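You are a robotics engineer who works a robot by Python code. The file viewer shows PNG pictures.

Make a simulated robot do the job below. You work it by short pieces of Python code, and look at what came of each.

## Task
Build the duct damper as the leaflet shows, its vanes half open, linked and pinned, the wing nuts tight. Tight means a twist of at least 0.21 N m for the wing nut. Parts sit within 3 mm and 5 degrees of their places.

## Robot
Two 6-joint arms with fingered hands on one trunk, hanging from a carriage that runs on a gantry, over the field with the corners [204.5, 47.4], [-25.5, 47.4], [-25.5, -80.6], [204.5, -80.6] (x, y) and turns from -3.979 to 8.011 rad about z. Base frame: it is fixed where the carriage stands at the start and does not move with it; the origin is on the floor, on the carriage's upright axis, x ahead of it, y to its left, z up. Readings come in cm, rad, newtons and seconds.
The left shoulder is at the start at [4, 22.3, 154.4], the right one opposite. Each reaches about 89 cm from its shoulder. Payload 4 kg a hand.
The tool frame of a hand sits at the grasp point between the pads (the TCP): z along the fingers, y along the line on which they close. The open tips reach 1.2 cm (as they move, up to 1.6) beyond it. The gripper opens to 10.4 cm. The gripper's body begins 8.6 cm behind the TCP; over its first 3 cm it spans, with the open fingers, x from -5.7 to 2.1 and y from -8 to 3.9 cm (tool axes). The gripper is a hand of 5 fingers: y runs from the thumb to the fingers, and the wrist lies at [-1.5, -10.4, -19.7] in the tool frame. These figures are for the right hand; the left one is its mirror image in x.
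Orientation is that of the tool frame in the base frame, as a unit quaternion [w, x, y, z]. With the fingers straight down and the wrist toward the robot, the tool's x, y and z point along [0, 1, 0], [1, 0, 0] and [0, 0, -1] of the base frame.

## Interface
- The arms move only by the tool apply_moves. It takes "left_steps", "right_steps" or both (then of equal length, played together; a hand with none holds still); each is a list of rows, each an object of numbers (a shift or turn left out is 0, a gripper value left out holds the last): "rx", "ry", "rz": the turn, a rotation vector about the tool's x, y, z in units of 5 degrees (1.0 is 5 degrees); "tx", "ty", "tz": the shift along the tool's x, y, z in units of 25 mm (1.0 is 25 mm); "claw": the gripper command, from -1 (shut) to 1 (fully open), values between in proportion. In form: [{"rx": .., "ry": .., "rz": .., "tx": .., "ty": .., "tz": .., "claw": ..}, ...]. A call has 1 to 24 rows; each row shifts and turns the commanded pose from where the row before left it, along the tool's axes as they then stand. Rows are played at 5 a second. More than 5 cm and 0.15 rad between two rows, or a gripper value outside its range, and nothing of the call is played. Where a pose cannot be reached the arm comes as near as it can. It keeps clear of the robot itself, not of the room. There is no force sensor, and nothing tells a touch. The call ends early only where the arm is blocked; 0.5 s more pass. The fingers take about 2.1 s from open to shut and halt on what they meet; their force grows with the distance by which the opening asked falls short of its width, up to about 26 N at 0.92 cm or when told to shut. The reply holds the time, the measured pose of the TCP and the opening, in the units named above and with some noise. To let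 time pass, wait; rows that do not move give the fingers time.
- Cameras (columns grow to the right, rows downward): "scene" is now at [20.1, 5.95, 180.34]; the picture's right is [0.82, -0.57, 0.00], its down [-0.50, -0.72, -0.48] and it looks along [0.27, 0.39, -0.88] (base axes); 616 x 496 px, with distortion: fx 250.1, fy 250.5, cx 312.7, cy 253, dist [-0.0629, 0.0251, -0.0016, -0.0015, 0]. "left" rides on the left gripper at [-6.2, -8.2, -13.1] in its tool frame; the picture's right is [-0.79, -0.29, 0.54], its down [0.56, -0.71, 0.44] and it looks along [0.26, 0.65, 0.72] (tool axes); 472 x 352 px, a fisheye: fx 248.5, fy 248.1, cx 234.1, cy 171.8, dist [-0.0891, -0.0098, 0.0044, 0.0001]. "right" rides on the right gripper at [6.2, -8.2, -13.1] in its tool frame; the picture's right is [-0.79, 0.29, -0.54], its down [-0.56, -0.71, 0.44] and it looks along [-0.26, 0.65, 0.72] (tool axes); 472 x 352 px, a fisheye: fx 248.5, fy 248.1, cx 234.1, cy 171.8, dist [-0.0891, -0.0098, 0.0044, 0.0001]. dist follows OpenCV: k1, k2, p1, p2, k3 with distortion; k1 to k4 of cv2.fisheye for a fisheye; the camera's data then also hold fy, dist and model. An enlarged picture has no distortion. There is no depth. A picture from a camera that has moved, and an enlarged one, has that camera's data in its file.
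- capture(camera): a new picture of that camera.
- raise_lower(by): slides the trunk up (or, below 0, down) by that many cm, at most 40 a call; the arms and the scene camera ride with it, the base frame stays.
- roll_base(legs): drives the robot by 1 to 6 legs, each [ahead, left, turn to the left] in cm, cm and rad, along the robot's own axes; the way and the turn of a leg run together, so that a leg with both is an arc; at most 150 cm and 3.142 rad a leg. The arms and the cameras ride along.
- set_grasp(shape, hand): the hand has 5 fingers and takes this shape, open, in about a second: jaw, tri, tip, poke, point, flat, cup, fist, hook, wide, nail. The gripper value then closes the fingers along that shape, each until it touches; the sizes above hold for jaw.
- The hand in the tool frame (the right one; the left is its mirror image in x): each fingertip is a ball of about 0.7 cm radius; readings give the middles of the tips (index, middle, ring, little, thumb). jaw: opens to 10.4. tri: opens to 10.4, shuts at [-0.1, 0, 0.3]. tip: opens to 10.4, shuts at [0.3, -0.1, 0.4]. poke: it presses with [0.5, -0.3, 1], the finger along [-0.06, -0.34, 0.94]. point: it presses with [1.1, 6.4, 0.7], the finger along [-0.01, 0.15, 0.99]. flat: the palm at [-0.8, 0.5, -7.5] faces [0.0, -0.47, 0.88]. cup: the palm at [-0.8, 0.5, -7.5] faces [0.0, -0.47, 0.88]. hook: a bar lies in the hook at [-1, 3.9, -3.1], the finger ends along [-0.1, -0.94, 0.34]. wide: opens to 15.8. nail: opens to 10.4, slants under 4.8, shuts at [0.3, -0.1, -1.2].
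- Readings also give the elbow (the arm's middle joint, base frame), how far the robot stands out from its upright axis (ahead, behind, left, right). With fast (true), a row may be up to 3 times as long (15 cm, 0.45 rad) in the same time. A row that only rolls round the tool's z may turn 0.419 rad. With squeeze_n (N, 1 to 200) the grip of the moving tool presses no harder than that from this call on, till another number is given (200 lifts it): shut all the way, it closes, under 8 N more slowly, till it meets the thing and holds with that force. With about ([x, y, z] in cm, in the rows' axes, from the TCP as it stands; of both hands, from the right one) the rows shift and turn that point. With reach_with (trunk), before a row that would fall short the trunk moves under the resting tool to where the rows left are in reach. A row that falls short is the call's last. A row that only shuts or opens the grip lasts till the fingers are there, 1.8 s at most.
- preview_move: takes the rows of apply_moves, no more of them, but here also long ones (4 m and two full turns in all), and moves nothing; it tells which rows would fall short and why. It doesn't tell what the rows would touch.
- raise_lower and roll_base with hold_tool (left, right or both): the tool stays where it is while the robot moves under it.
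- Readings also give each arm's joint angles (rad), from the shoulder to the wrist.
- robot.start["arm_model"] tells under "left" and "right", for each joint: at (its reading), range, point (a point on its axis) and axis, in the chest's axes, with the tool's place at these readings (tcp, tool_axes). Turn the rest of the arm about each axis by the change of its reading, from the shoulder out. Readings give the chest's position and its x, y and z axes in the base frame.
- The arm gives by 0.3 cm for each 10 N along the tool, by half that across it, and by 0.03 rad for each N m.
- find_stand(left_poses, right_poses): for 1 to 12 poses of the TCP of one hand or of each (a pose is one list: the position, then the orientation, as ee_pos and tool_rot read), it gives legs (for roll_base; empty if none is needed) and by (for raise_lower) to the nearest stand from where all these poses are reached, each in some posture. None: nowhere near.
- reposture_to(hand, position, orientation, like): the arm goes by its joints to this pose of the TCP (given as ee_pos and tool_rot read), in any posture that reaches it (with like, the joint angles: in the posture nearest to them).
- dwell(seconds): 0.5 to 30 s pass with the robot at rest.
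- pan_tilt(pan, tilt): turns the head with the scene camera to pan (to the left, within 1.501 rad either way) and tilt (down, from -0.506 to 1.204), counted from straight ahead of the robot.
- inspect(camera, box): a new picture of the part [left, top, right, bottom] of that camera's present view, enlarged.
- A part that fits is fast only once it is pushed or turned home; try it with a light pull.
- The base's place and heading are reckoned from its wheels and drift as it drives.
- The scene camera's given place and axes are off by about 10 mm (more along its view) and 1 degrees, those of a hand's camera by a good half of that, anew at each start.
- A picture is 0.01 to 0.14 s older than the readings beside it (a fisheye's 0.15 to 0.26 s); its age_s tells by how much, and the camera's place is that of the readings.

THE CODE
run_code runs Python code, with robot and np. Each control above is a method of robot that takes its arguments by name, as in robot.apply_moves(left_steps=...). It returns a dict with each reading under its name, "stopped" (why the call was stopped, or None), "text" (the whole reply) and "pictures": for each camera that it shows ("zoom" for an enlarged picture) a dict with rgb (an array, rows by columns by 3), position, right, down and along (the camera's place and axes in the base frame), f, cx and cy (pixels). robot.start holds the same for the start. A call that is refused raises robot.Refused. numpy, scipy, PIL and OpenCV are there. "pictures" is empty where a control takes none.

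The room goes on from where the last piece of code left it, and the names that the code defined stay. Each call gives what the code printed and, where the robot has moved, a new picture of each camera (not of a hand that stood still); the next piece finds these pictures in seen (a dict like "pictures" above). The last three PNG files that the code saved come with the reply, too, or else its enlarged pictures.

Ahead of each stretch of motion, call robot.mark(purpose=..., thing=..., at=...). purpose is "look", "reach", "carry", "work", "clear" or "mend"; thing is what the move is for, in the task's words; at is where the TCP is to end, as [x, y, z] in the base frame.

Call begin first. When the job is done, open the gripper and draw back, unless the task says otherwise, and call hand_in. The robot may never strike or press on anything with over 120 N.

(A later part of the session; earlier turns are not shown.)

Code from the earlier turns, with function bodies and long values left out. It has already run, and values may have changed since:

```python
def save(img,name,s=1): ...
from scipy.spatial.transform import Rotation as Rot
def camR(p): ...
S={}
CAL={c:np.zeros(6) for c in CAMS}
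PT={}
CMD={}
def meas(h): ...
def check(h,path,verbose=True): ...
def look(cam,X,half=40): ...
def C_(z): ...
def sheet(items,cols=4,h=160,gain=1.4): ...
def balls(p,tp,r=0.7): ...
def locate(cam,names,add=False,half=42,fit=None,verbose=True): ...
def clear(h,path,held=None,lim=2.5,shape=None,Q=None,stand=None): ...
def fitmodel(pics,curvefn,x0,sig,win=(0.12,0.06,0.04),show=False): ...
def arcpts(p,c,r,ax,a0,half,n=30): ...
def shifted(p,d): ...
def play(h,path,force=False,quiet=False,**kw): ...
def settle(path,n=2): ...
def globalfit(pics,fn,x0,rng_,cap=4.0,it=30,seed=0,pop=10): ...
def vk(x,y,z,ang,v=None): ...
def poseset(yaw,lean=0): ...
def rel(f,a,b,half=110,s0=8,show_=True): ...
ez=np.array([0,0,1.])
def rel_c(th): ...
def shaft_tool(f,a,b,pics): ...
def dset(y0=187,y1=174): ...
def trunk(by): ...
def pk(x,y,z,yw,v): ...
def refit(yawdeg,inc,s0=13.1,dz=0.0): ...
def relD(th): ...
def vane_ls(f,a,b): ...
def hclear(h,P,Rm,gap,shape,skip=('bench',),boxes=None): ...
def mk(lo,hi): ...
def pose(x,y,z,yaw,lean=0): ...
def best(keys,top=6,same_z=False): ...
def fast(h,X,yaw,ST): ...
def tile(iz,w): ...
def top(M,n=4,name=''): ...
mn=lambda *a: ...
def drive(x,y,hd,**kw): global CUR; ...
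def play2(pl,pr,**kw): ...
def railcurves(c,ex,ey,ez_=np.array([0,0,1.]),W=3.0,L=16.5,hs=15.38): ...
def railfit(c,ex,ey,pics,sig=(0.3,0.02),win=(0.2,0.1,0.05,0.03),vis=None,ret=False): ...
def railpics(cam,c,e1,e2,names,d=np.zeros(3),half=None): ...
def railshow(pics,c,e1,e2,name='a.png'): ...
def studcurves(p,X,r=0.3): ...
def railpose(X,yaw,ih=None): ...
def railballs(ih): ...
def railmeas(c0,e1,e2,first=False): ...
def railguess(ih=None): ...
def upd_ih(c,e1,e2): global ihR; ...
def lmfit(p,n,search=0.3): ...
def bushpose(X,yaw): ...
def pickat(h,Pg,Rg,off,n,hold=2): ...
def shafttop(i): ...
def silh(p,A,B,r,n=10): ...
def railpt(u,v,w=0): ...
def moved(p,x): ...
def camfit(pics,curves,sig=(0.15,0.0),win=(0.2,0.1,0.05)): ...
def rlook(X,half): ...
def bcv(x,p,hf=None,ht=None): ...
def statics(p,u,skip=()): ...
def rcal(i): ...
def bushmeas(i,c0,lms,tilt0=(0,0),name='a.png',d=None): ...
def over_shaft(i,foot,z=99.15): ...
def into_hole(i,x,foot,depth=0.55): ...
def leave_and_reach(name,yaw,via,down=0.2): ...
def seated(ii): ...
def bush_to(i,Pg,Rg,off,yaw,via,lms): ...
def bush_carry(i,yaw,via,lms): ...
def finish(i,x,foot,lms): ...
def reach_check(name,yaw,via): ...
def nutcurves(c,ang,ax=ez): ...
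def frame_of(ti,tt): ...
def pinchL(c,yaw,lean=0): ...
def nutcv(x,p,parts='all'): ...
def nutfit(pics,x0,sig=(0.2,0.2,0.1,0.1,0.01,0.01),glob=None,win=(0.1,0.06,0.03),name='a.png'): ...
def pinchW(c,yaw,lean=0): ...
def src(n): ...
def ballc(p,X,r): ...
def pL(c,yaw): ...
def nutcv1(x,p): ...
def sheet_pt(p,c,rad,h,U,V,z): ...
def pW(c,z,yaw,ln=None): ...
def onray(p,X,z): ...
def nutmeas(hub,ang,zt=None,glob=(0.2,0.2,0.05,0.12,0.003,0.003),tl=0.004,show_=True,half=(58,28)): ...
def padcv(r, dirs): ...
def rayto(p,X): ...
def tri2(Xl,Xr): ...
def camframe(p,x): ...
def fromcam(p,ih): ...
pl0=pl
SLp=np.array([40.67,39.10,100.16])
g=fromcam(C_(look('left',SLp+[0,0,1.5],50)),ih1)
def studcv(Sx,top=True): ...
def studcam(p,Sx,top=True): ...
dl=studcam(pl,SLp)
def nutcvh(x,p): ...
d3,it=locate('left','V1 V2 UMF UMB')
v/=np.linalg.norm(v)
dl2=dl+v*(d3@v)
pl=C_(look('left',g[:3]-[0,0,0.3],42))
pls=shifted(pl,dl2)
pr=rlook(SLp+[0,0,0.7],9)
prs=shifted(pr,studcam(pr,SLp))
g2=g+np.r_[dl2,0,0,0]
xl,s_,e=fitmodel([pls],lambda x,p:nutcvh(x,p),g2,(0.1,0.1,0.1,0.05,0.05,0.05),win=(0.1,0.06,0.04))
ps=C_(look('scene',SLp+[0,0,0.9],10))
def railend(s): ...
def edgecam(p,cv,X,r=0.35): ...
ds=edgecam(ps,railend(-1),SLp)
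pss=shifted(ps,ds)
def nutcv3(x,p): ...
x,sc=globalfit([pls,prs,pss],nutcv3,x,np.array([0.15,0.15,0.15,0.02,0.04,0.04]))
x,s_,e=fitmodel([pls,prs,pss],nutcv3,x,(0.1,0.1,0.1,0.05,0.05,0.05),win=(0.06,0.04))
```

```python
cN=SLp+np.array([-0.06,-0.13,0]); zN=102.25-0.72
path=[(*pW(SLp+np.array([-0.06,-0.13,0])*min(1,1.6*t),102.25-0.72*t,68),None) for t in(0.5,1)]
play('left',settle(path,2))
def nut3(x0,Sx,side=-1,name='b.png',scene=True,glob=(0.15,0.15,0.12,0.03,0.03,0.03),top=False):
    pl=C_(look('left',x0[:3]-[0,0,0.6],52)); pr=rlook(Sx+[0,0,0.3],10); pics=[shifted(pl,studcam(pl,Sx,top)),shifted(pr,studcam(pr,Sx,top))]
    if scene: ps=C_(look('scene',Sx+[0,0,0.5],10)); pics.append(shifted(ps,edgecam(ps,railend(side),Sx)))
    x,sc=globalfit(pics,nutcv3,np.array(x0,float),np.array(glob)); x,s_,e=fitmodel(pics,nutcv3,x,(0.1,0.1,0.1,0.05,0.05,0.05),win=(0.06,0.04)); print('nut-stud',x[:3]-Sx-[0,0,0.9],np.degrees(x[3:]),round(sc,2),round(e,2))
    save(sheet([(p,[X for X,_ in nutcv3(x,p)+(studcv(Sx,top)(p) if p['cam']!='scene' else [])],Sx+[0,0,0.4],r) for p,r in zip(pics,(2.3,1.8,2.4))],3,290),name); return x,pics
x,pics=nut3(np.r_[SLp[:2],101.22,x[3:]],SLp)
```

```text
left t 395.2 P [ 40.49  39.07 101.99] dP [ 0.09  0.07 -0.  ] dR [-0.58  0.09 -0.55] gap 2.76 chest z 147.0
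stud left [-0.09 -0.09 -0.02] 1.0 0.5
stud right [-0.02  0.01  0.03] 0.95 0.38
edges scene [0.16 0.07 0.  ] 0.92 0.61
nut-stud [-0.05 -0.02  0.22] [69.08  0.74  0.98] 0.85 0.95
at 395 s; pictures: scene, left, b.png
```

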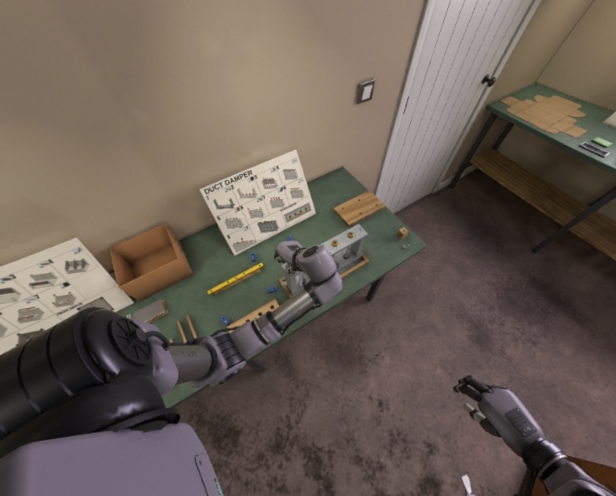

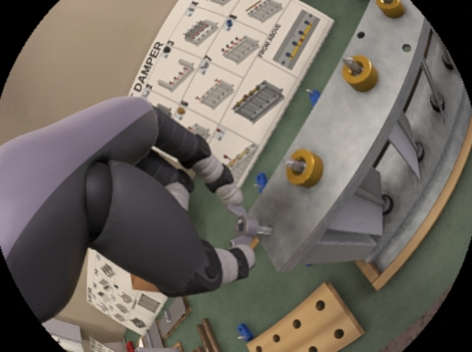

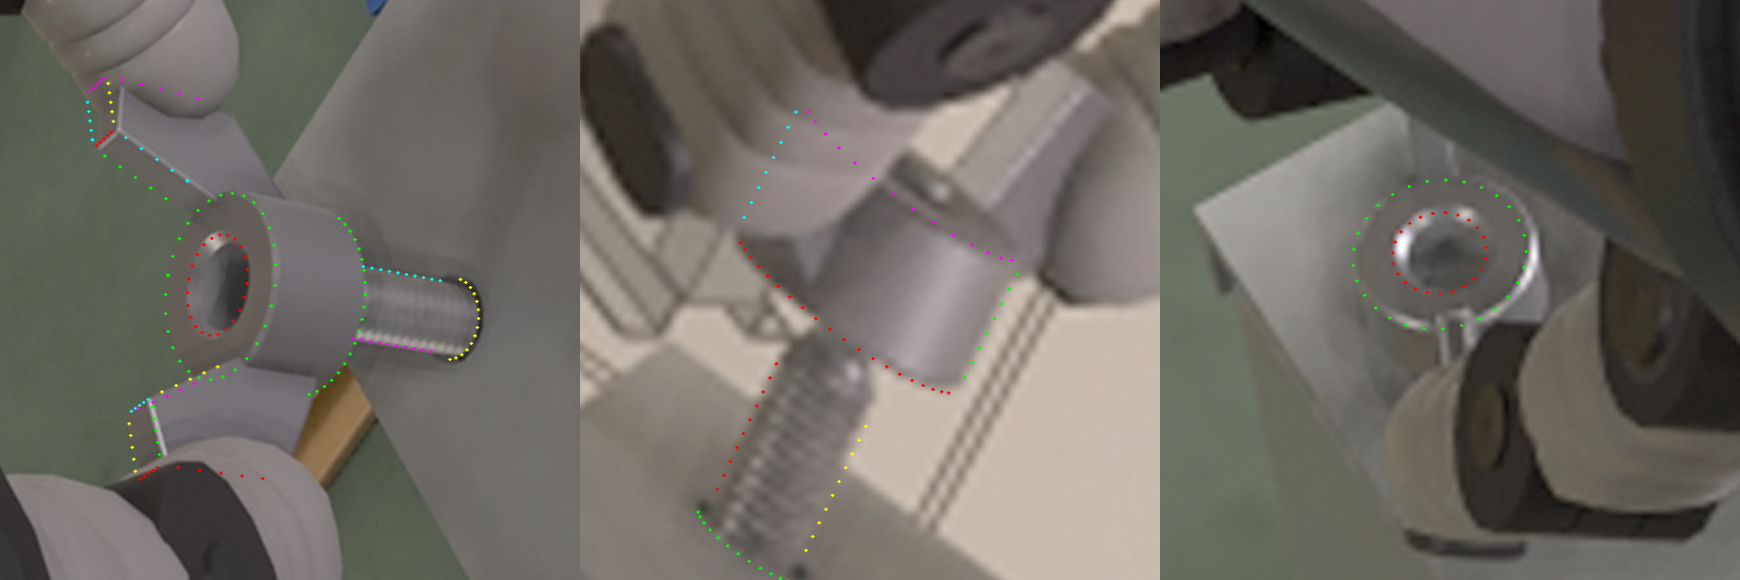

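```python
cN=SLp+np.array([-0.04,-0.12,0]); z1=zN-0.6
path=[(*pW(cN,zN-0.6*t,68),None) for t in(0.35,0.7,1)]
play('left',settle(path,2)); zN=z1
x,pics=nut3(np.r_[SLp[:2],100.75,x[3:]],SLp,glob=(0.12,0.12,0.25,0.03,0.05,0.05)); print(S['left_fingertips'])
```

```text
left t 396.3 P [ 40.6   39.2  101.52] dP [0.18 0.19 0.13] dR [-0.31  0.05 -0.36] gap 2.76 chest z 147.0
stud left [ 0.01 -0.05 -0.05] 0.72 0.51
stud right [-0.01  0.    0.02] 0.94 0.53
edges scene [ 0.17  0.16 -0.  ] 0.89 0.3
nut-stud [ 0.06  0.05 -0.37] [68.86  2.64 -0.44] 0.82 0.71
[[-0.67, 2.05, 0.38], [1.03, -0.16, -5.89], [2.69, -0.36, -6.59], [4.25, -0.72, -7.07], [0.03, -2.1, 0.23]]
at 396 s; pictures: scene, left, b.png
```

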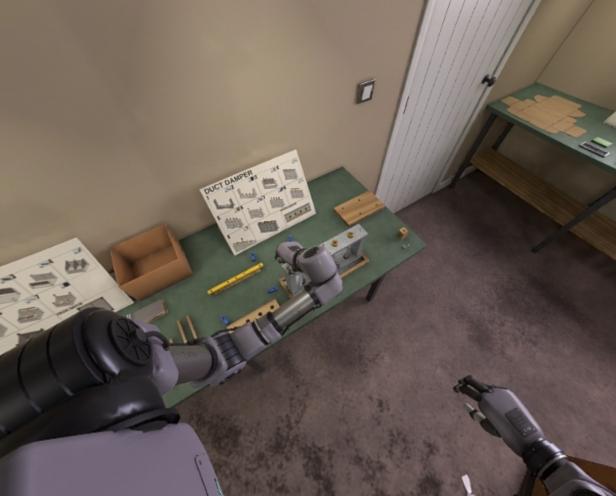

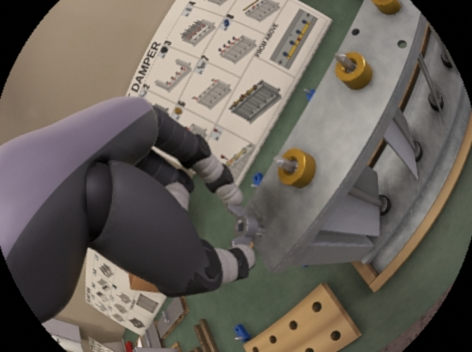

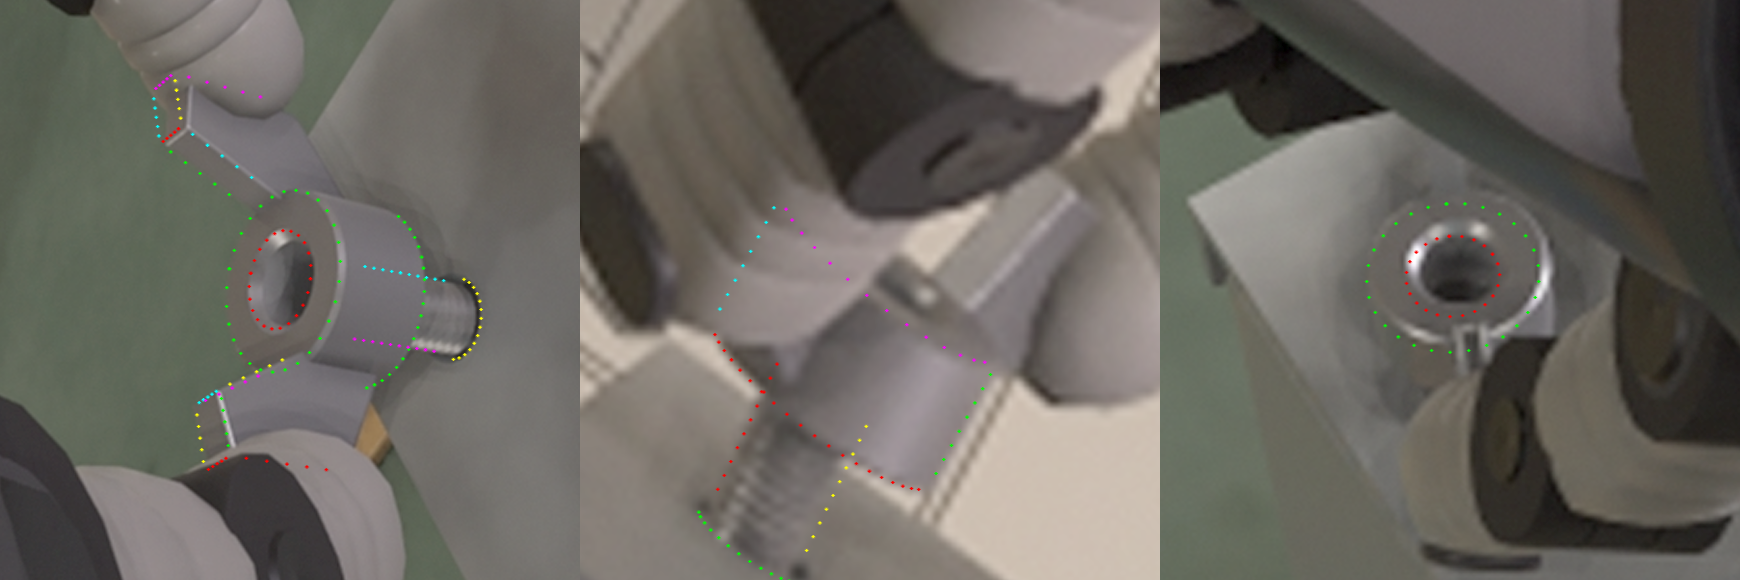

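```python
cN=cN+np.array([-0.04,-0.04,0]); z1=zN-0.35
path=[(*pW(cN,zN-0.35*t,68),None) for t in(0.5,1)]
play('left',settle(path,2)); zN=z1
def studcv(Sx,top=True):
    def cv(p):
        o=silh(p,Sx-(0.3 if top else 1.0)*ez,Sx-1.25*ez,0.29,10 if top else 4)+[(arcpts(p,np.r_[Sx[:2],98.84],0.335,ez,0,80,14),0)]
        if top: o+=[(arcpts(p,Sx,0.17,ez,180,70,8),0)]
        else:
            s=np.sign(Sx[0]-56); o+=[(np.linspace(railpt(16.5*s,-2.6),railpt(16.5*s,-0.9),8),0),(np.linspace(railpt(16.3*s,-2.82),railpt(14.2*s,-2.82),8),0)]
        return o
    return cv
x,pics=nut3(np.r_[SLp[:2],100.45,x[3:]],SLp,glob=(0.12,0.12,0.25,0.03,0.05,0.05)); print(S['left_fingertips'])
```

```text
left t 397.3 P [ 40.51  39.02 101.24] dP [0.13 0.05 0.2 ] dR [-0.31  0.05 -0.36] gap 2.76 chest z 147.0
stud left [ 0.03 -0.02 -0.05] 0.83 0.23
stud right [-0.01  0.01  0.02] 0.97 0.55
edges scene [0.17 0.16 0.  ] 0.86 0.33
nut-stud [ 0.05  0.03 -0.7 ] [68.15 -0.56  1.3 ] 0.81 0.77
[[-0.67, 2.05, 0.38], [1.03, -0.16, -5.89], [2.69, -0.36, -6.59], [4.25, -0.72, -7.07], [0.03, -2.1, 0.23]]
at 397 s; pictures: scene, left, b.png
```

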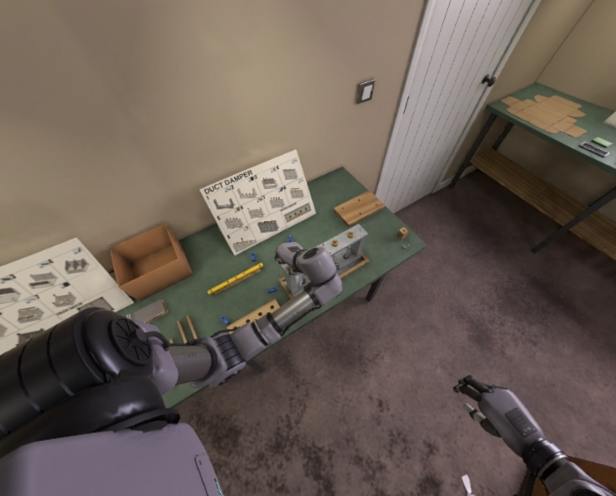

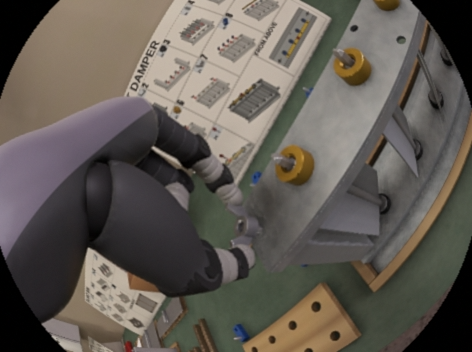

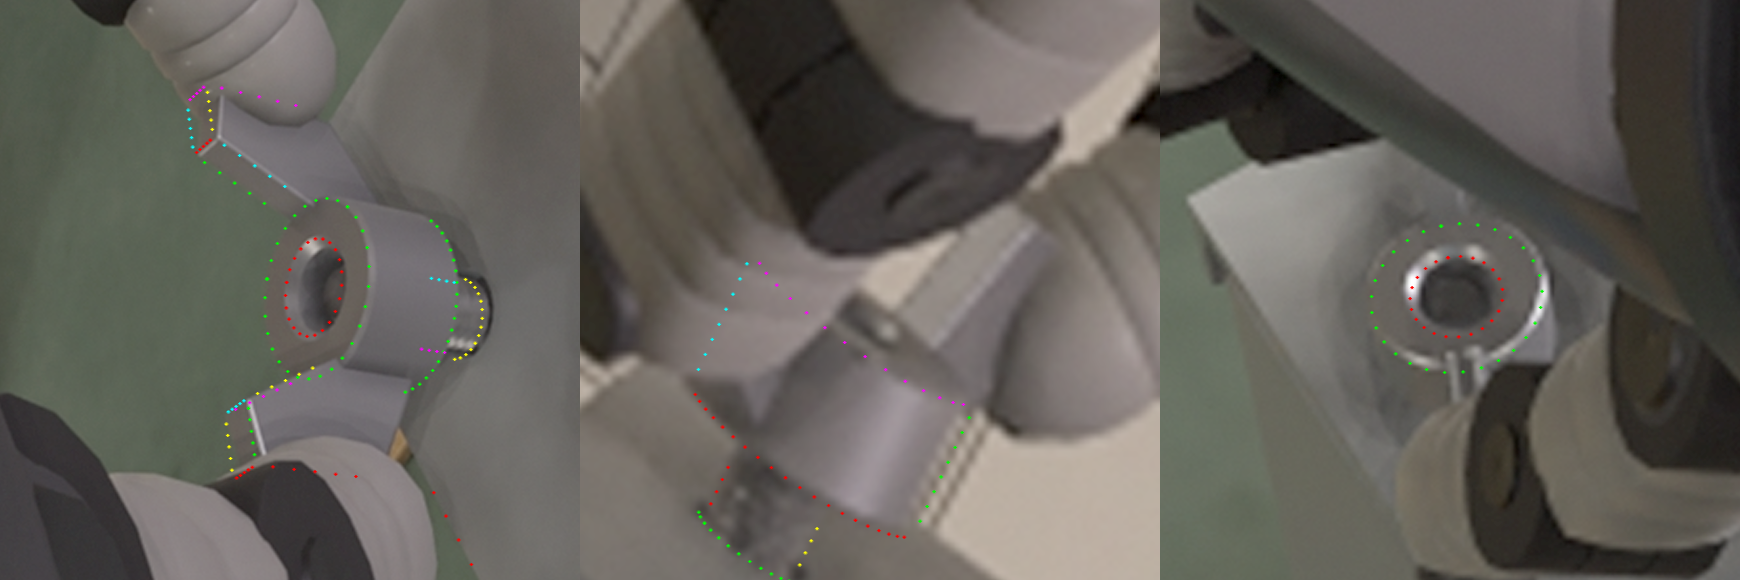

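```python
cN=cN+np.array([-0.02,0.0,0]); z1=zN-0.45
path=[(*pW(cN,zN-0.45*t,68),None) for t in(0.5,1)]
play('left',settle(path,2)); zN=z1
x,pics=nut3(np.r_[SLp[:2],100.1,x[3:]],SLp,glob=(0.1,0.1,0.25,0.03,0.05,0.05)); print(S['left_fingertips'])
```

```text
left t 398.2 P [ 40.43  39.14 100.85] dP [0.07 0.17 0.26] dR [-0.31  0.05 -0.36] gap 2.76 chest z 147.01
stud left [ 0.24  0.14 -0.05] 0.73 0.3
stud right [-0.02  0.    0.02] 0.96 0.37
edges scene [ 0.16 -0.16 -0.01] 0.75 0.85
nut-stud [ 0.07 -0.14 -0.91] [67.68  3.21  3.94] 0.73 0.54
[[-0.67, 2.05, 0.38], [1.03, -0.16, -5.89], [2.69, -0.36, -6.59], [4.25, -0.72, -7.07], [0.09, -2.04, 0.37]]
at 398 s; pictures: scene, left, b.png
```

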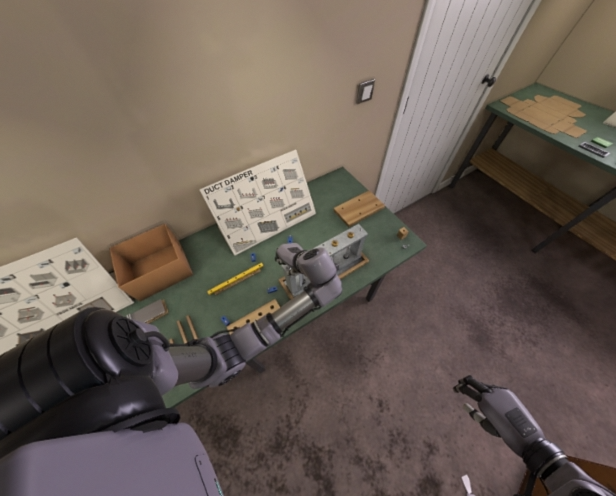

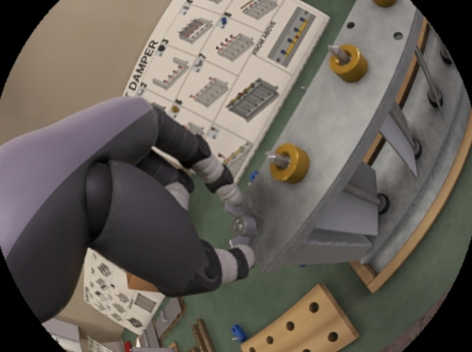

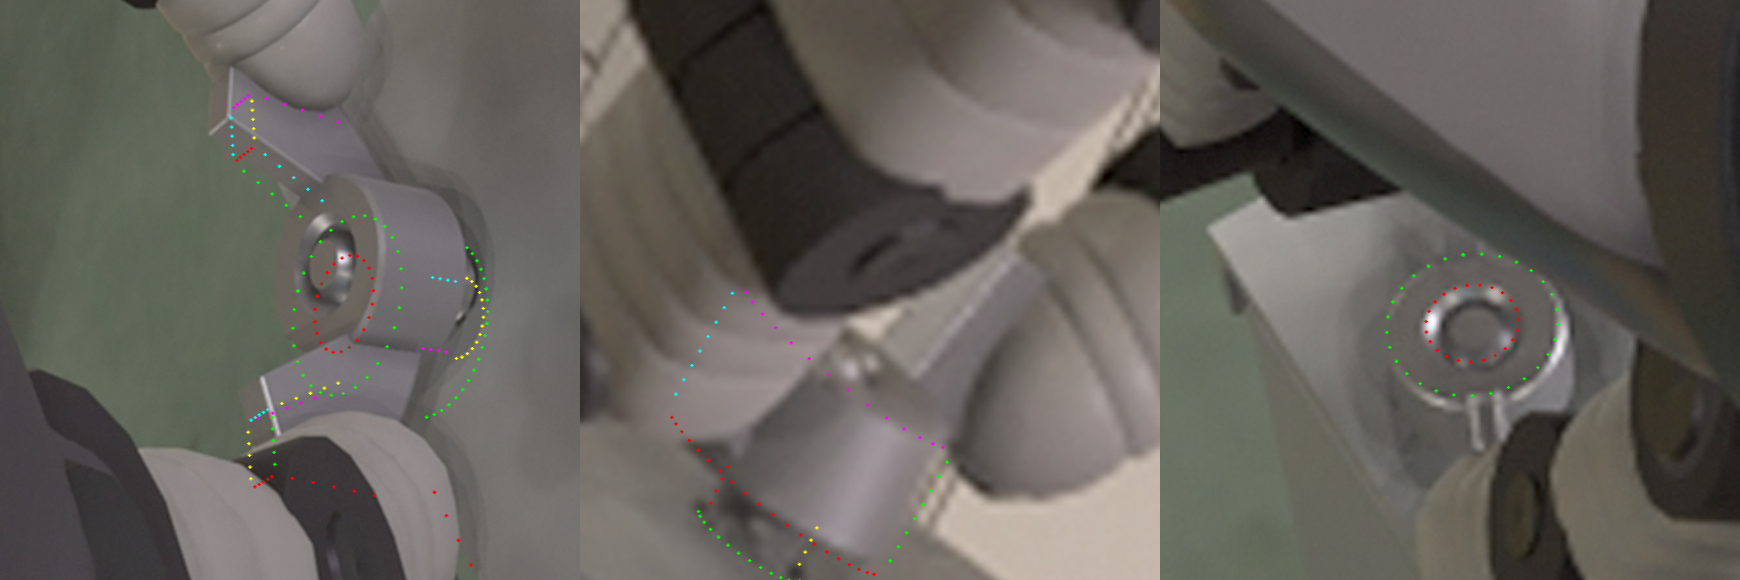

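```python
ys=[66,61,53.5,45.5,37.5,29.5,21.5,13.5,5.5,-2.5,-10.5,-17,-21,-22]
path=[(*pW(cN,zN-0.03*(68-y)/90,y),None) for y in ys]; zN-=0.03
print(check('left',path)); clear('left',path,lim=1.5)
robot.mark(purpose='work',thing='wing nut (left): start it on the thread',at=[float(v) for v in path[-1][0]])
play('left',settle(path,1)); print(S['left_fingertips'])
pl=C_(look('left',SLp,52)); pr=rlook(SLp,14); ps=C_(look('scene',SLp,12))
save(sheet([(p,[],SLp,r) for p,r in((pl,2.8),(pr,2.8),(ps,3.4))],3,290),'b.png')
```

```text
rows 14 err 0.01 margins [0.61 0.3  0.46 2.17 0.27 1.97] min|q6| 0.72 max dq [0.06 0.09 0.06 0.1  0.1  0.09] end q [-0.54  0.69  2.05  0.1  -0.72  0.17]
True
clear {'fingers-postL': (0.5, 13), 'fingers-toprail': (0.4, 5), 'fingers-studL': (-0.7, 2), 'thumb-postL': (0.6, 0), 'thumb-toprail': (0.6, 13), 'thumb-studL': (-0.5, 13), 'fingers-shaft1': (1.3, 5)}
left t 401.7 P [ 40.6   39.44 100.56] dP [-0.    0.29 -0.  ] dR [-0.43 -0.02 -0.66] gap 1.7 chest z 147.0
[[-0.68, 1.39, 0.31], [0.97, -0.31, -5.34], [2.68, -0.66, -6.17], [4.16, -0.89, -6.75], [0.03, -1.39, 0.18]]
at 402 s; pictures: scene, left, b.png
```

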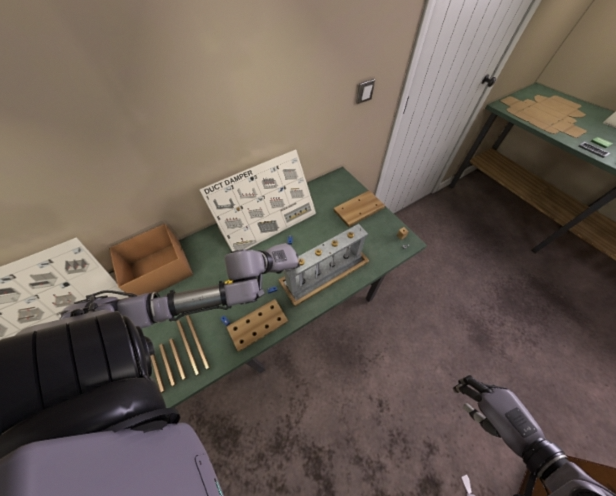

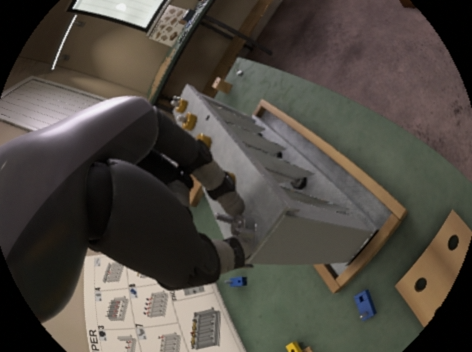

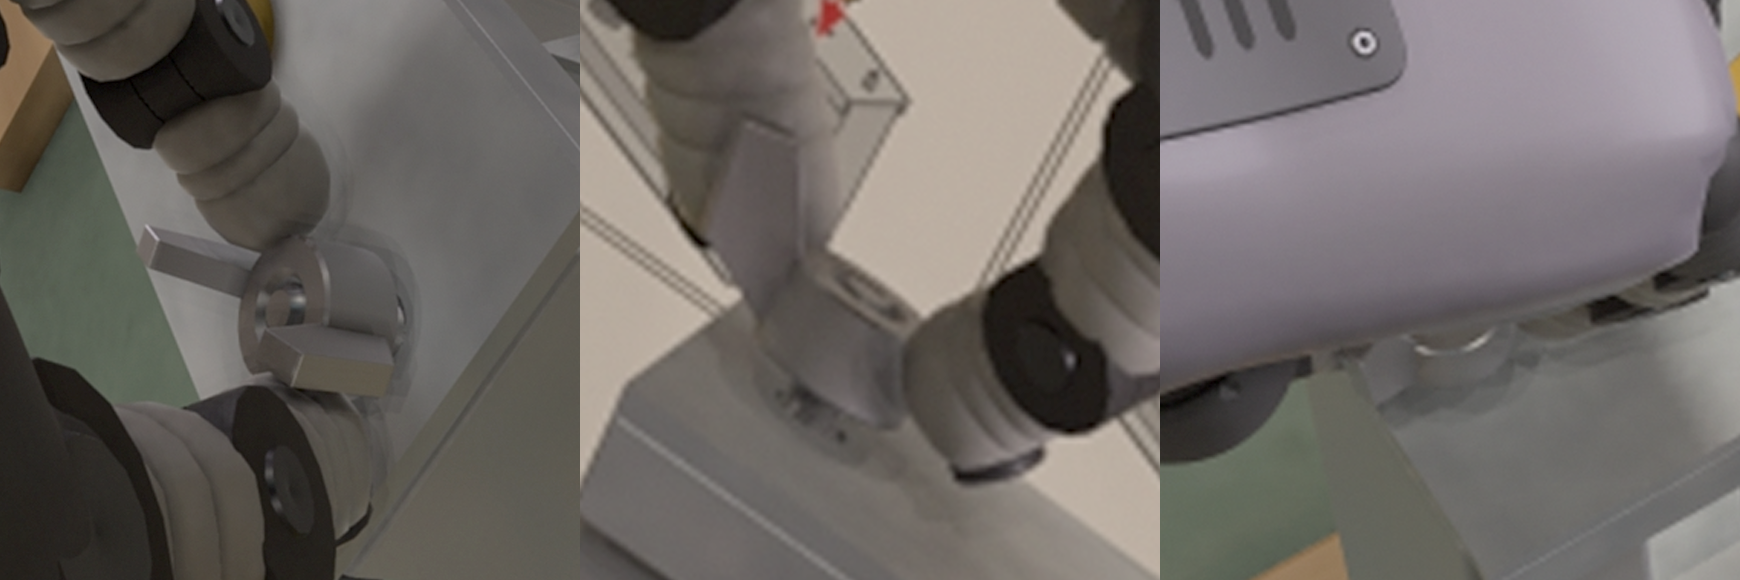

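```python
cands=[v for v in list(globals().values()) if isinstance(v,dict) and v.get('cam')=='left' and 'tcp' in v]
for v in list(globals().values()):
    if isinstance(v,(list,tuple)):
        for w in v:
            if isinstance(w,dict) and w.get('cam')=='left' and 'tcp' in w: cands.append(w)
print(len(cands))
for v in cands:
    T_,R_t=v['tcp']; print(T_,R_t.T@(np.array(v['position'])-T_))
raw=robot.capture(camera='left')['pictures']['left']; T_,R_t=meas('left'); print('raw',R_t.T@(np.array(raw['position'])-T_),R_t.T@camR(raw))
raw=seen['left']; print('seen',R_t.T@(np.array(raw['position'])-T_),R_t.T@camR(raw))
print(robot.capture(camera='left')['text'])
```

```text
Python died in this piece (out of memory, or a crash in a library). The names are as they were before it; the robot is as its last call left it.
at 402 s; pictures: none, as the robot has not moved
```

```python
for v in (pl0,pl,pls,pics[0]):
    T_,R_t=v['tcp']; print(T_,R_t.T@(np.array(v['position'])-T_))
rr=robot.capture(camera='left'); raw=rr['pictures']['left']; T_,R_t=meas('left'); print('raw',R_t.T@(np.array(raw['position'])-T_),R_t.T@camR(raw))
print(rr['text'])
```

```text
[52.53 30.37 83.76] [ -6.06  -7.15 -11.95]
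[ 40.6   39.44 100.56] [ -5.88  -7.12 -12.07]
[ 40.52  39.45 102.65] [ -6.    -7.36 -12.03]
[ 40.43  39.14 100.85] [ -6.13  -6.94 -12.03]
raw [ -6.1   -8.19 -13.23] [[-0.79  0.56  0.26]
 [-0.29 -0.71  0.65]
 [ 0.54  0.44  0.72]]
taken
at 402 s; pictures: none, as the robot has not moved
```

```python
def _orth(M): U,_,Vt=np.linalg.svd(np.array(M,float)); return U@Vt
RNOM={'left':_orth([[-0.79,0.56,0.26],[-0.29,-0.71,0.65],[0.54,0.44,0.72]]),'right':_orth([[-0.79,-0.56,-0.26],[0.29,-0.71,0.65],[-0.54,0.44,0.72]])}
PNOM={'left':np.array([-6.2,-8.2,-13.1]),'right':np.array([6.2,-8.2,-13.1])}
def camtool(p):
    h=p['cam']; Rmo=RNOM[h]@Rot.from_rotvec(CAL[h][3:]).as_matrix(); Rc=np.array([p['right'],p['down'],p['along']]).T; Rt=Rc@Rmo.T
    return p['position']-Rt@(PNOM[h]+RNOM[h]@CAL[h][:3]),Rt
def onstud(Sx,z0,ang0,dang=0.3,name='b.png',cams=('left','right'),dz=0.15):
    "nut on the stud: hub top z and angle from the right camera; shift of the left camera"
    out={}; pr=rlook(Sx-[0,0,0.2],11); prs=shifted(pr,RSH); pl=C_(look('left',Sx,52))
    f=lambda x,p:nutall(np.r_[Sx[:2],x[0],x[1],0,0],p)
    x,sc=globalfit([prs],f,np.r_[z0,np.radians(ang0)],np.array([dz,dang])); x,s_,e=fitmodel([prs],f,x,(0.05,0.1),win=(0.06,0.04)); print('right: hub top',x[0].round(3),'base over rail',(x[0]-0.9-98.84).round(3),'angle',np.degrees(x[1]).round(1),round(sc,2),round(e,2))
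    f2=lambda y,p:nutcvh(np.r_[Sx[0]-y[0],Sx[1]-y[1],x[0]-y[2],y[3],0,0],p)
    y,sc=globalfit([pl],f2,np.r_[0,0,0,x[1]],np.array([0.3,0.3,0.01,0.2])); y,s_,e=fitmodel([pl],f2,y,(0.1,0.1,0.02,0.1),win=(0.06,0.04)); pls=shifted(pl,y[:3]); print('left: shift',y[:3],'angle',np.degrees(y[3]).round(1),round(sc,2),round(e,2))
    T_,R_t=camtool(pls); tp=T_+np.array(S['left_fingertips'])[[0,4]]@R_t.T; print('true-cmd',T_-CMD['left'][0],'pads',tp-np.r_[Sx[:2],x[0]])
    save(sheet([(pls,[X for X,_ in nutcvh(np.r_[Sx[:2],x[0],y[3],0,0],pls)]+balls(pls,tp),Sx,3.0),(prs,[X for X,_ in f(x,prs)]+balls(prs,tp),Sx,2.4)],2,400,1.7),name); return x[0],np.degrees(x[1]),np.degrees(y[3]),T_-CMD['left'][0]
def nutall(x,p):
    c=x[:3]; e=np.array([np.cos(x[3]),np.sin(x[3]),0]); n=np.cross(ez,e); sd=np.sign((p['position']-c)@n)
    o=[(arcpts(p,c-0.88*ez,0.72,ez,0,70,20),0),(arcpts(p,c,0.7,ez,0,70,14),0),(arcpts(p,c,0.385,ez,180,70,8),0)]
    for s in(1,-1):
        for t in(1,-1): o+=[(np.linspace(c+s*1.6*e+0.8*ez+t*0.15*n,c+s*1.56*e-0.1*ez+t*0.15*n,6),0),(np.linspace(c+s*0.75*e+0.2*ez+t*0.15*n,c+s*1.05*e+0.8*ez+t*0.15*n,5),0)]
        o+=[(np.linspace(c+s*1.15*e+0.9*ez-sd*0.15*n,c+s*1.55*e+0.9*ez-sd*0.15*n,4),0)]
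    return o
RSH=np.array([-0.015,0.005,0.02])
zt,ar,al,off=onstud(SLp,100.15,48)
```

```text
right: hub top 100.14 base over rail 0.4 angle 30.9 0.79 0.88
left: shift [-0.01 -0.26  0.01] angle 20.7 0.71 0.68
true-cmd [-0.01  0.11  0.2 ] pads [[ 1.2  -0.67  0.22]
 [-1.39  0.57  0.34]]
at 402 s; pictures: b.png
```

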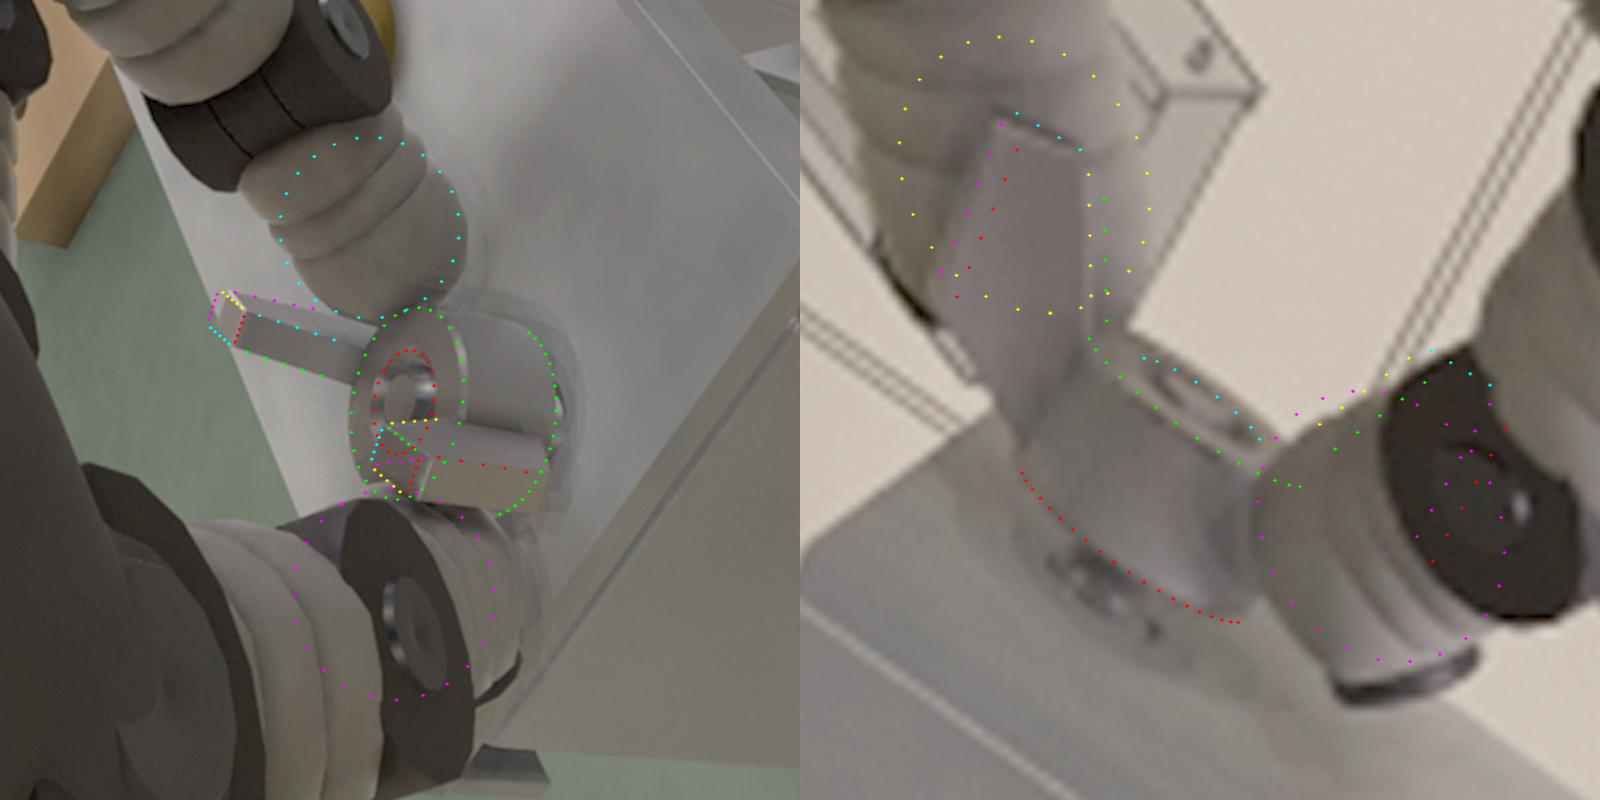

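```python
Rsp=CMD['left'][1].copy(); OFF=np.array([0.0,0.12,0.1]); TI=np.array([-0.85,2.74,0.45])
def spinP(Sx,az,rho,z,Rm=None,ti=TI):
    Rm=Rsp if Rm is None else Rm; a=np.radians(az); return np.r_[Sx[0]+rho*np.cos(a),Sx[1]+rho*np.sin(a),z]-Rm@ti-OFF
P0_=CMD['left'][0]; zp=100.58
Pa=spinP(SLp,-75,2.0,zp)
path=[(P0_+np.array([0,0,0.15]),Rsp,3.0),(P0_+(Pa-P0_)*0.3+[0,0,0.1],Rsp,4.3),(P0_+(Pa-P0_)*0.7,Rsp,None),(Pa,Rsp,None)]
path+=[(spinP(SLp,a,r,zp),Rsp,None) for a,r in((-100,1.7),(-120,1.6),(-140,1.6),(-160,1.6),(-180,1.6),(-195,1.6))]
path=settle(path,1); print(check('left',path)); clear('left',path,lim=1.5)
robot.mark(purpose='work',thing='wing nut (left): spin it down',at=[float(v) for v in path[-1][0]])
play('left',path,squeeze_n=20); print(S['left_fingertips'])
pr=rlook(SLp,14); d=edgecam(pr,studcv(SLp,False),SLp,0.3)
zt,ar,al,off=onstud(SLp,100.13,-45,0.5)
```

```text
rows 11 err 0.02 margins [0.37 0.87 0.42 2.72 1.29 2.38] min|q6| 0.55 max dq [0.04 0.04 0.02 0.04 0.03 0.07] end q [-0.78  0.93  2.04 -0.14 -0.55  0.62]
True
clear {'fingers-postL': (0.9, 2), 'fingers-toprail': (0.7, 0), 'fingers-bush1': (1.1, 0), 'fingers-studL': (0.4, 10), 'thumb-postL': (0.9, 0), 'thumb-toprail': (0.9, 0), 'thumb-studL': (1.0, 0)}
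left t 404.4 P [ 36.58  40.76 101.05] dP [0.04 0.14 0.09] dR [-0.24  0.28 -0.59] gap 4.17 chest z 147.14
[[-0.78, 2.57, 0.42], [1.04, -0.29, -4.71], [2.61, -0.71, -5.58], [4.2, -1.01, -6.22], [-0.01, -2.94, 0.31]]
edges right [ 0.07 -0.06  0.01] 0.96 0.31
right: hub top 100.116 base over rail 0.376 angle -46.5 0.87 0.93
left: shift [-0.28 -0.36  0.18] angle -46.1 0.66 0.61
true-cmd [-0.2  -0.03  0.34] pads [[-1.92  0.32  0.73]
 [-7.14  2.27  0.65]]
at 404 s; pictures: scene, left, b.png
```

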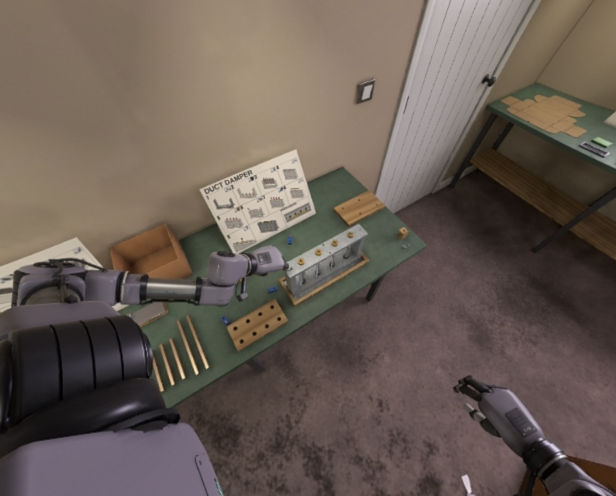

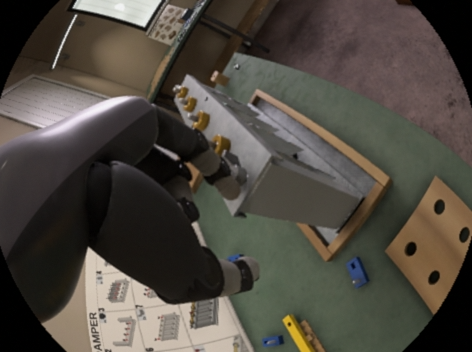

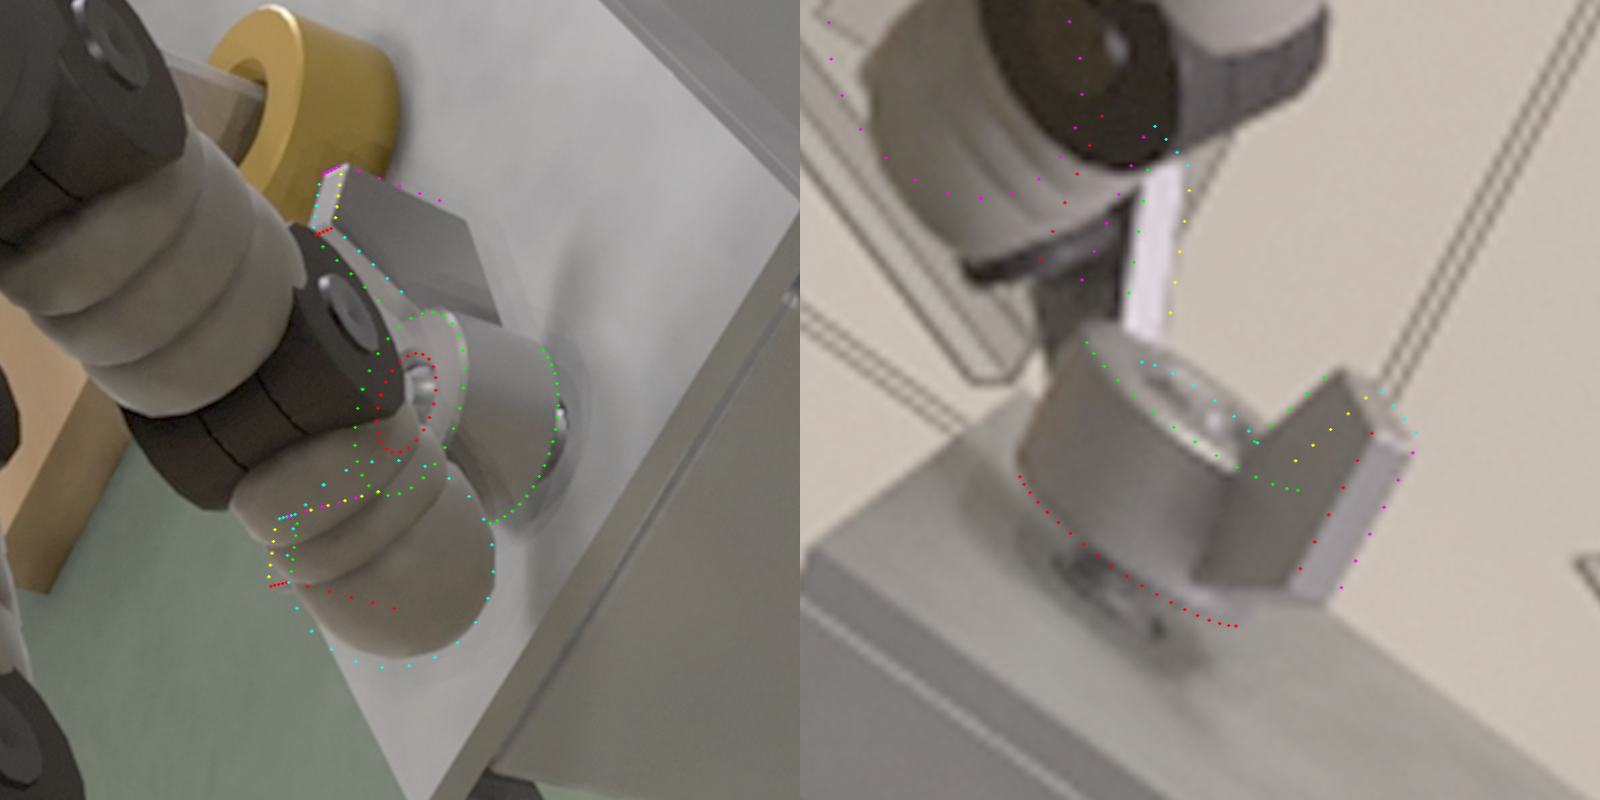

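```python
def scenecheck(names='V1 V2 V3 V4 W12 W14 W22 W24 W13 W23'):
    for n in names.split():
        p=C_(look('scene',PT[n],8)); c,r,e,ok=lmfit(p,n,0.45); print(n,(PT[n]-c)[:2],round(e,3),round(ok,2))
scenecheck()
ps=C_(look('scene',SLp,12)); save(sheet([(ps,[X for X,_ in railend(-1)(ps)],SLp,4.5)],1,300),'b.png')
```

```text
V1 [ 0.06 -0.01] 0.004 1.0
V2 [0.03 0.01] 0.004 0.98
V3 [0.05 0.01] 0.004 0.98
V4 [0.03 0.07] 0.007 0.97
W12 [0.06 0.08] 0.005 0.97
W14 [0.06 0.09] 0.004 1.0
W22 [0.07 0.09] 0.004 1.0
W24 [0.07 0.07] 0.004 1.0
W13 [0.06 0.08] 0.003 0.97
W23 [0.08 0.07] 0.003 1.0
at 404 s; pictures: b.png
```

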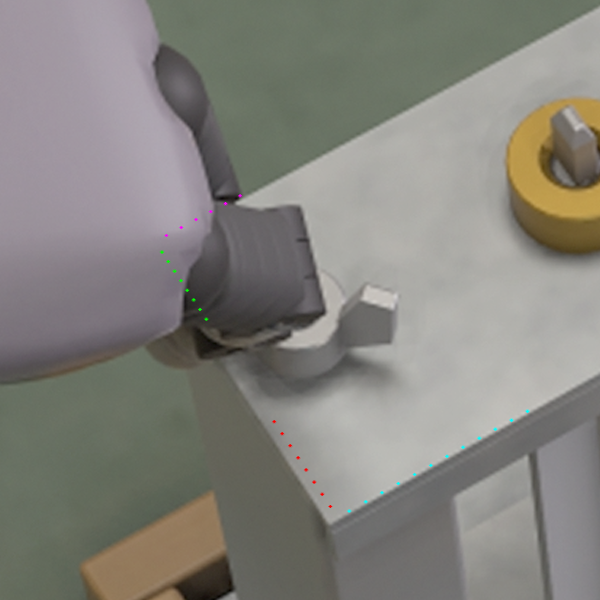

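```python
def spin(Sx,a0,a1,z0,z1,rho=1.66,step=26):
    n=int(np.ceil(abs(a1-a0)/step))+1; t=np.r_[0.5,np.arange(1.5,n-1),n-1.0]/(n-1) if n>2 else np.array([0.5,1.0])
    return [(spinP(Sx,a0+(a1-a0)*u,rho if 0<i<len(t)-1 else 1.6,z0+(z1-z0)*u),Rsp,None) for i,u in enumerate(t)]
path=settle(spin(SLp,-195,-735,zp,zp-0.17),1); print(len(path),check('left',path))
play('left',path); print(S['left_fingertips']); az=-735; zp-=0.17
def rshift(Sx):
    global RSH
    pr=rlook(Sx,14); d=edgecam(pr,studcv(Sx,False),Sx,0.3); v=Sx-pr['position']; v/=np.linalg.norm(v); d=d-v*(d@v); print('right shift',d.round(3)); RSH=d
rshift(SLp)
zt,ar,al,off=onstud(SLp,99.95,-46,0.5)
```

```text
rows 23 err 0.02 margins [0.37 0.91 0.42 2.71 1.32 2.37] min|q6| 0.52 max dq [0.04 0.05 0.02 0.06 0.04 0.09] end q [-0.6   0.76  2.05  0.06 -0.67  0.27]
23 True
left t 409.5 P [ 39.74  40.15 100.91] dP [0.11 0.35 0.12] dR [-0.24  0.28 -0.59] gap 4.47 chest z 147.14
[[-0.79, 2.9, 0.53], [1.04, -0.29, -4.71], [2.61, -0.71, -5.58], [4.2, -1.01, -6.22], [-0.01, -2.94, 0.31]]
edges right [ 0.04  0.05 -0.01] 0.86 0.54
right shift [0.04 0.01 0.  ]
right: hub top 100.027 base over rail 0.287 angle -8.3 0.81 0.68
left: shift [ 0.07 -0.32 -0.04] angle -2.2 0.66 0.78
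true-cmd [0.12 0.08 0.19] pads [[ 1.84 -0.44  0.43]
 [-3.72  1.54  0.42]]
at 409 s; pictures: scene, left, b.png
```

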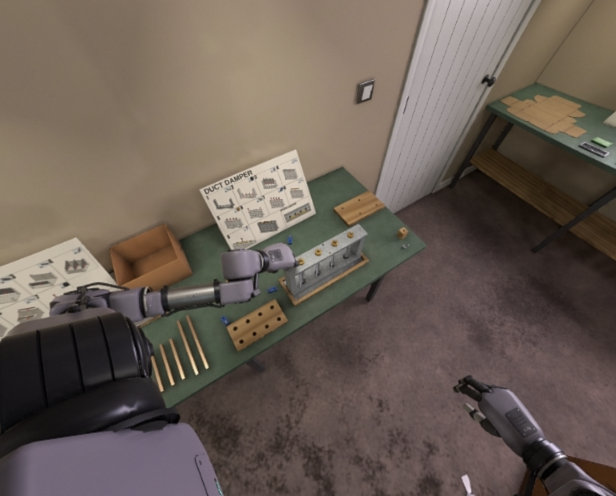

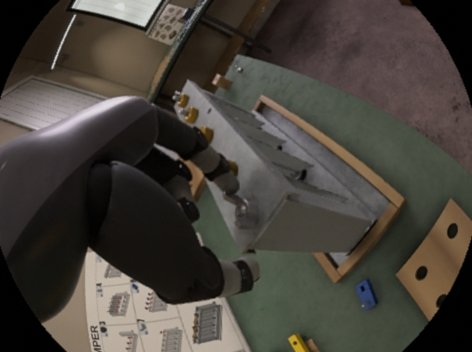

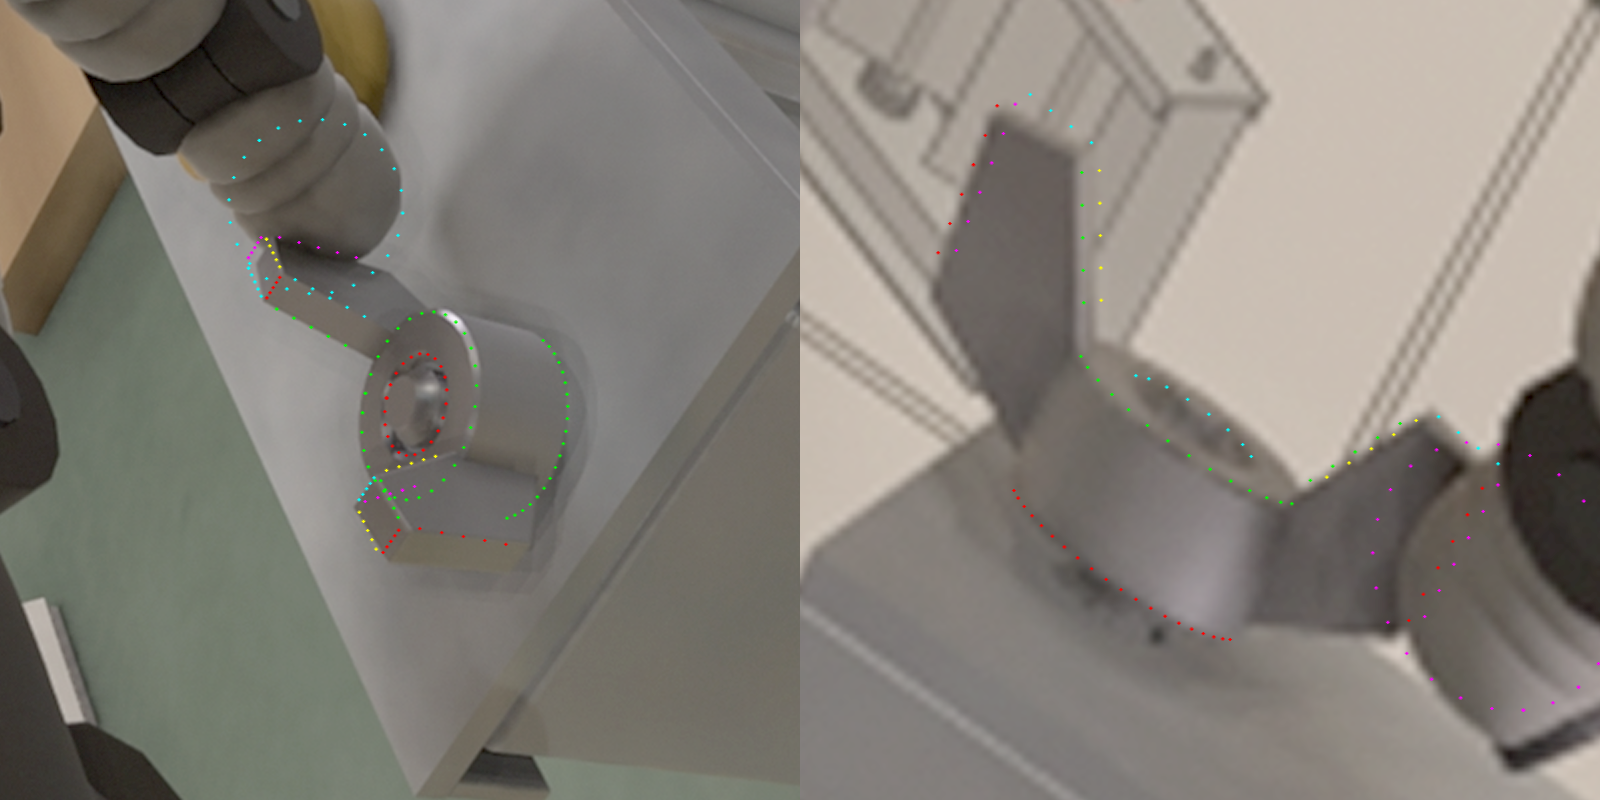

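```python
def spin(Sx,a0,a1,z0,z1,rho=1.45,step=26,r0=None):
    n=int(np.ceil(abs(a1-a0)/step))+1; t=np.r_[0.5,np.arange(1.5,n-1),n-1.0]/(n-1)
    return [(spinP(Sx,a0+(a1-a0)*u,rho if (r0 is None or i>1) else (r0,(r0+rho)/2)[i],z0+(z1-z0)*u),Rsp,None) for i,u in enumerate(t)]
OFF=np.array([0.05,0.12,0.12]); zp=100.45
p1=spin(SLp,az,az-137-450,zp,zp-0.12,r0=1.7,step=27); print(len(p1),check('left',p1))
play('left',settle(p1,1)); az=az-137-450; zp-=0.12; print(S['left_fingertips'],az%360)
rshift(SLp)
zt,ar,al,off=onstud(SLp,99.92,85,0.6)
```

```text
rows 23 err 0.02 margins [0.38 0.91 0.43 2.73 1.33 2.4 ] min|q6| 0.53 max dq [0.04 0.04 0.02 0.05 0.03 0.08] end q [-0.75  0.92  2.01 -0.1  -0.53  0.57]
23 True
left t 414.8 P [ 37.55  41.84 100.85] dP [0.2  0.35 0.16] dR [-0.28  0.06 -0.31] gap 4.08 chest z 147.14
[[-0.8, 2.39, 0.4], [1.04, -0.29, -4.71], [2.61, -0.71, -5.58], [4.2, -1.01, -6.22], [-0.01, -2.94, 0.31]] 118
edges right [0.03 0.29 0.  ] 0.89 0.31
right shift [0.05 0.02 0.07]
right: hub top 99.98 base over rail 0.24 angle 93.6 0.83 1.15
left: shift [ 0.08 -0.04 -0.01] angle 105.5 0.6 0.51
true-cmd [0.25 0.42 0.09] pads [[-0.83  1.67  0.35]
 [-5.87  3.57  0.25]]
at 415 s; pictures: scene, left, b.png
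```

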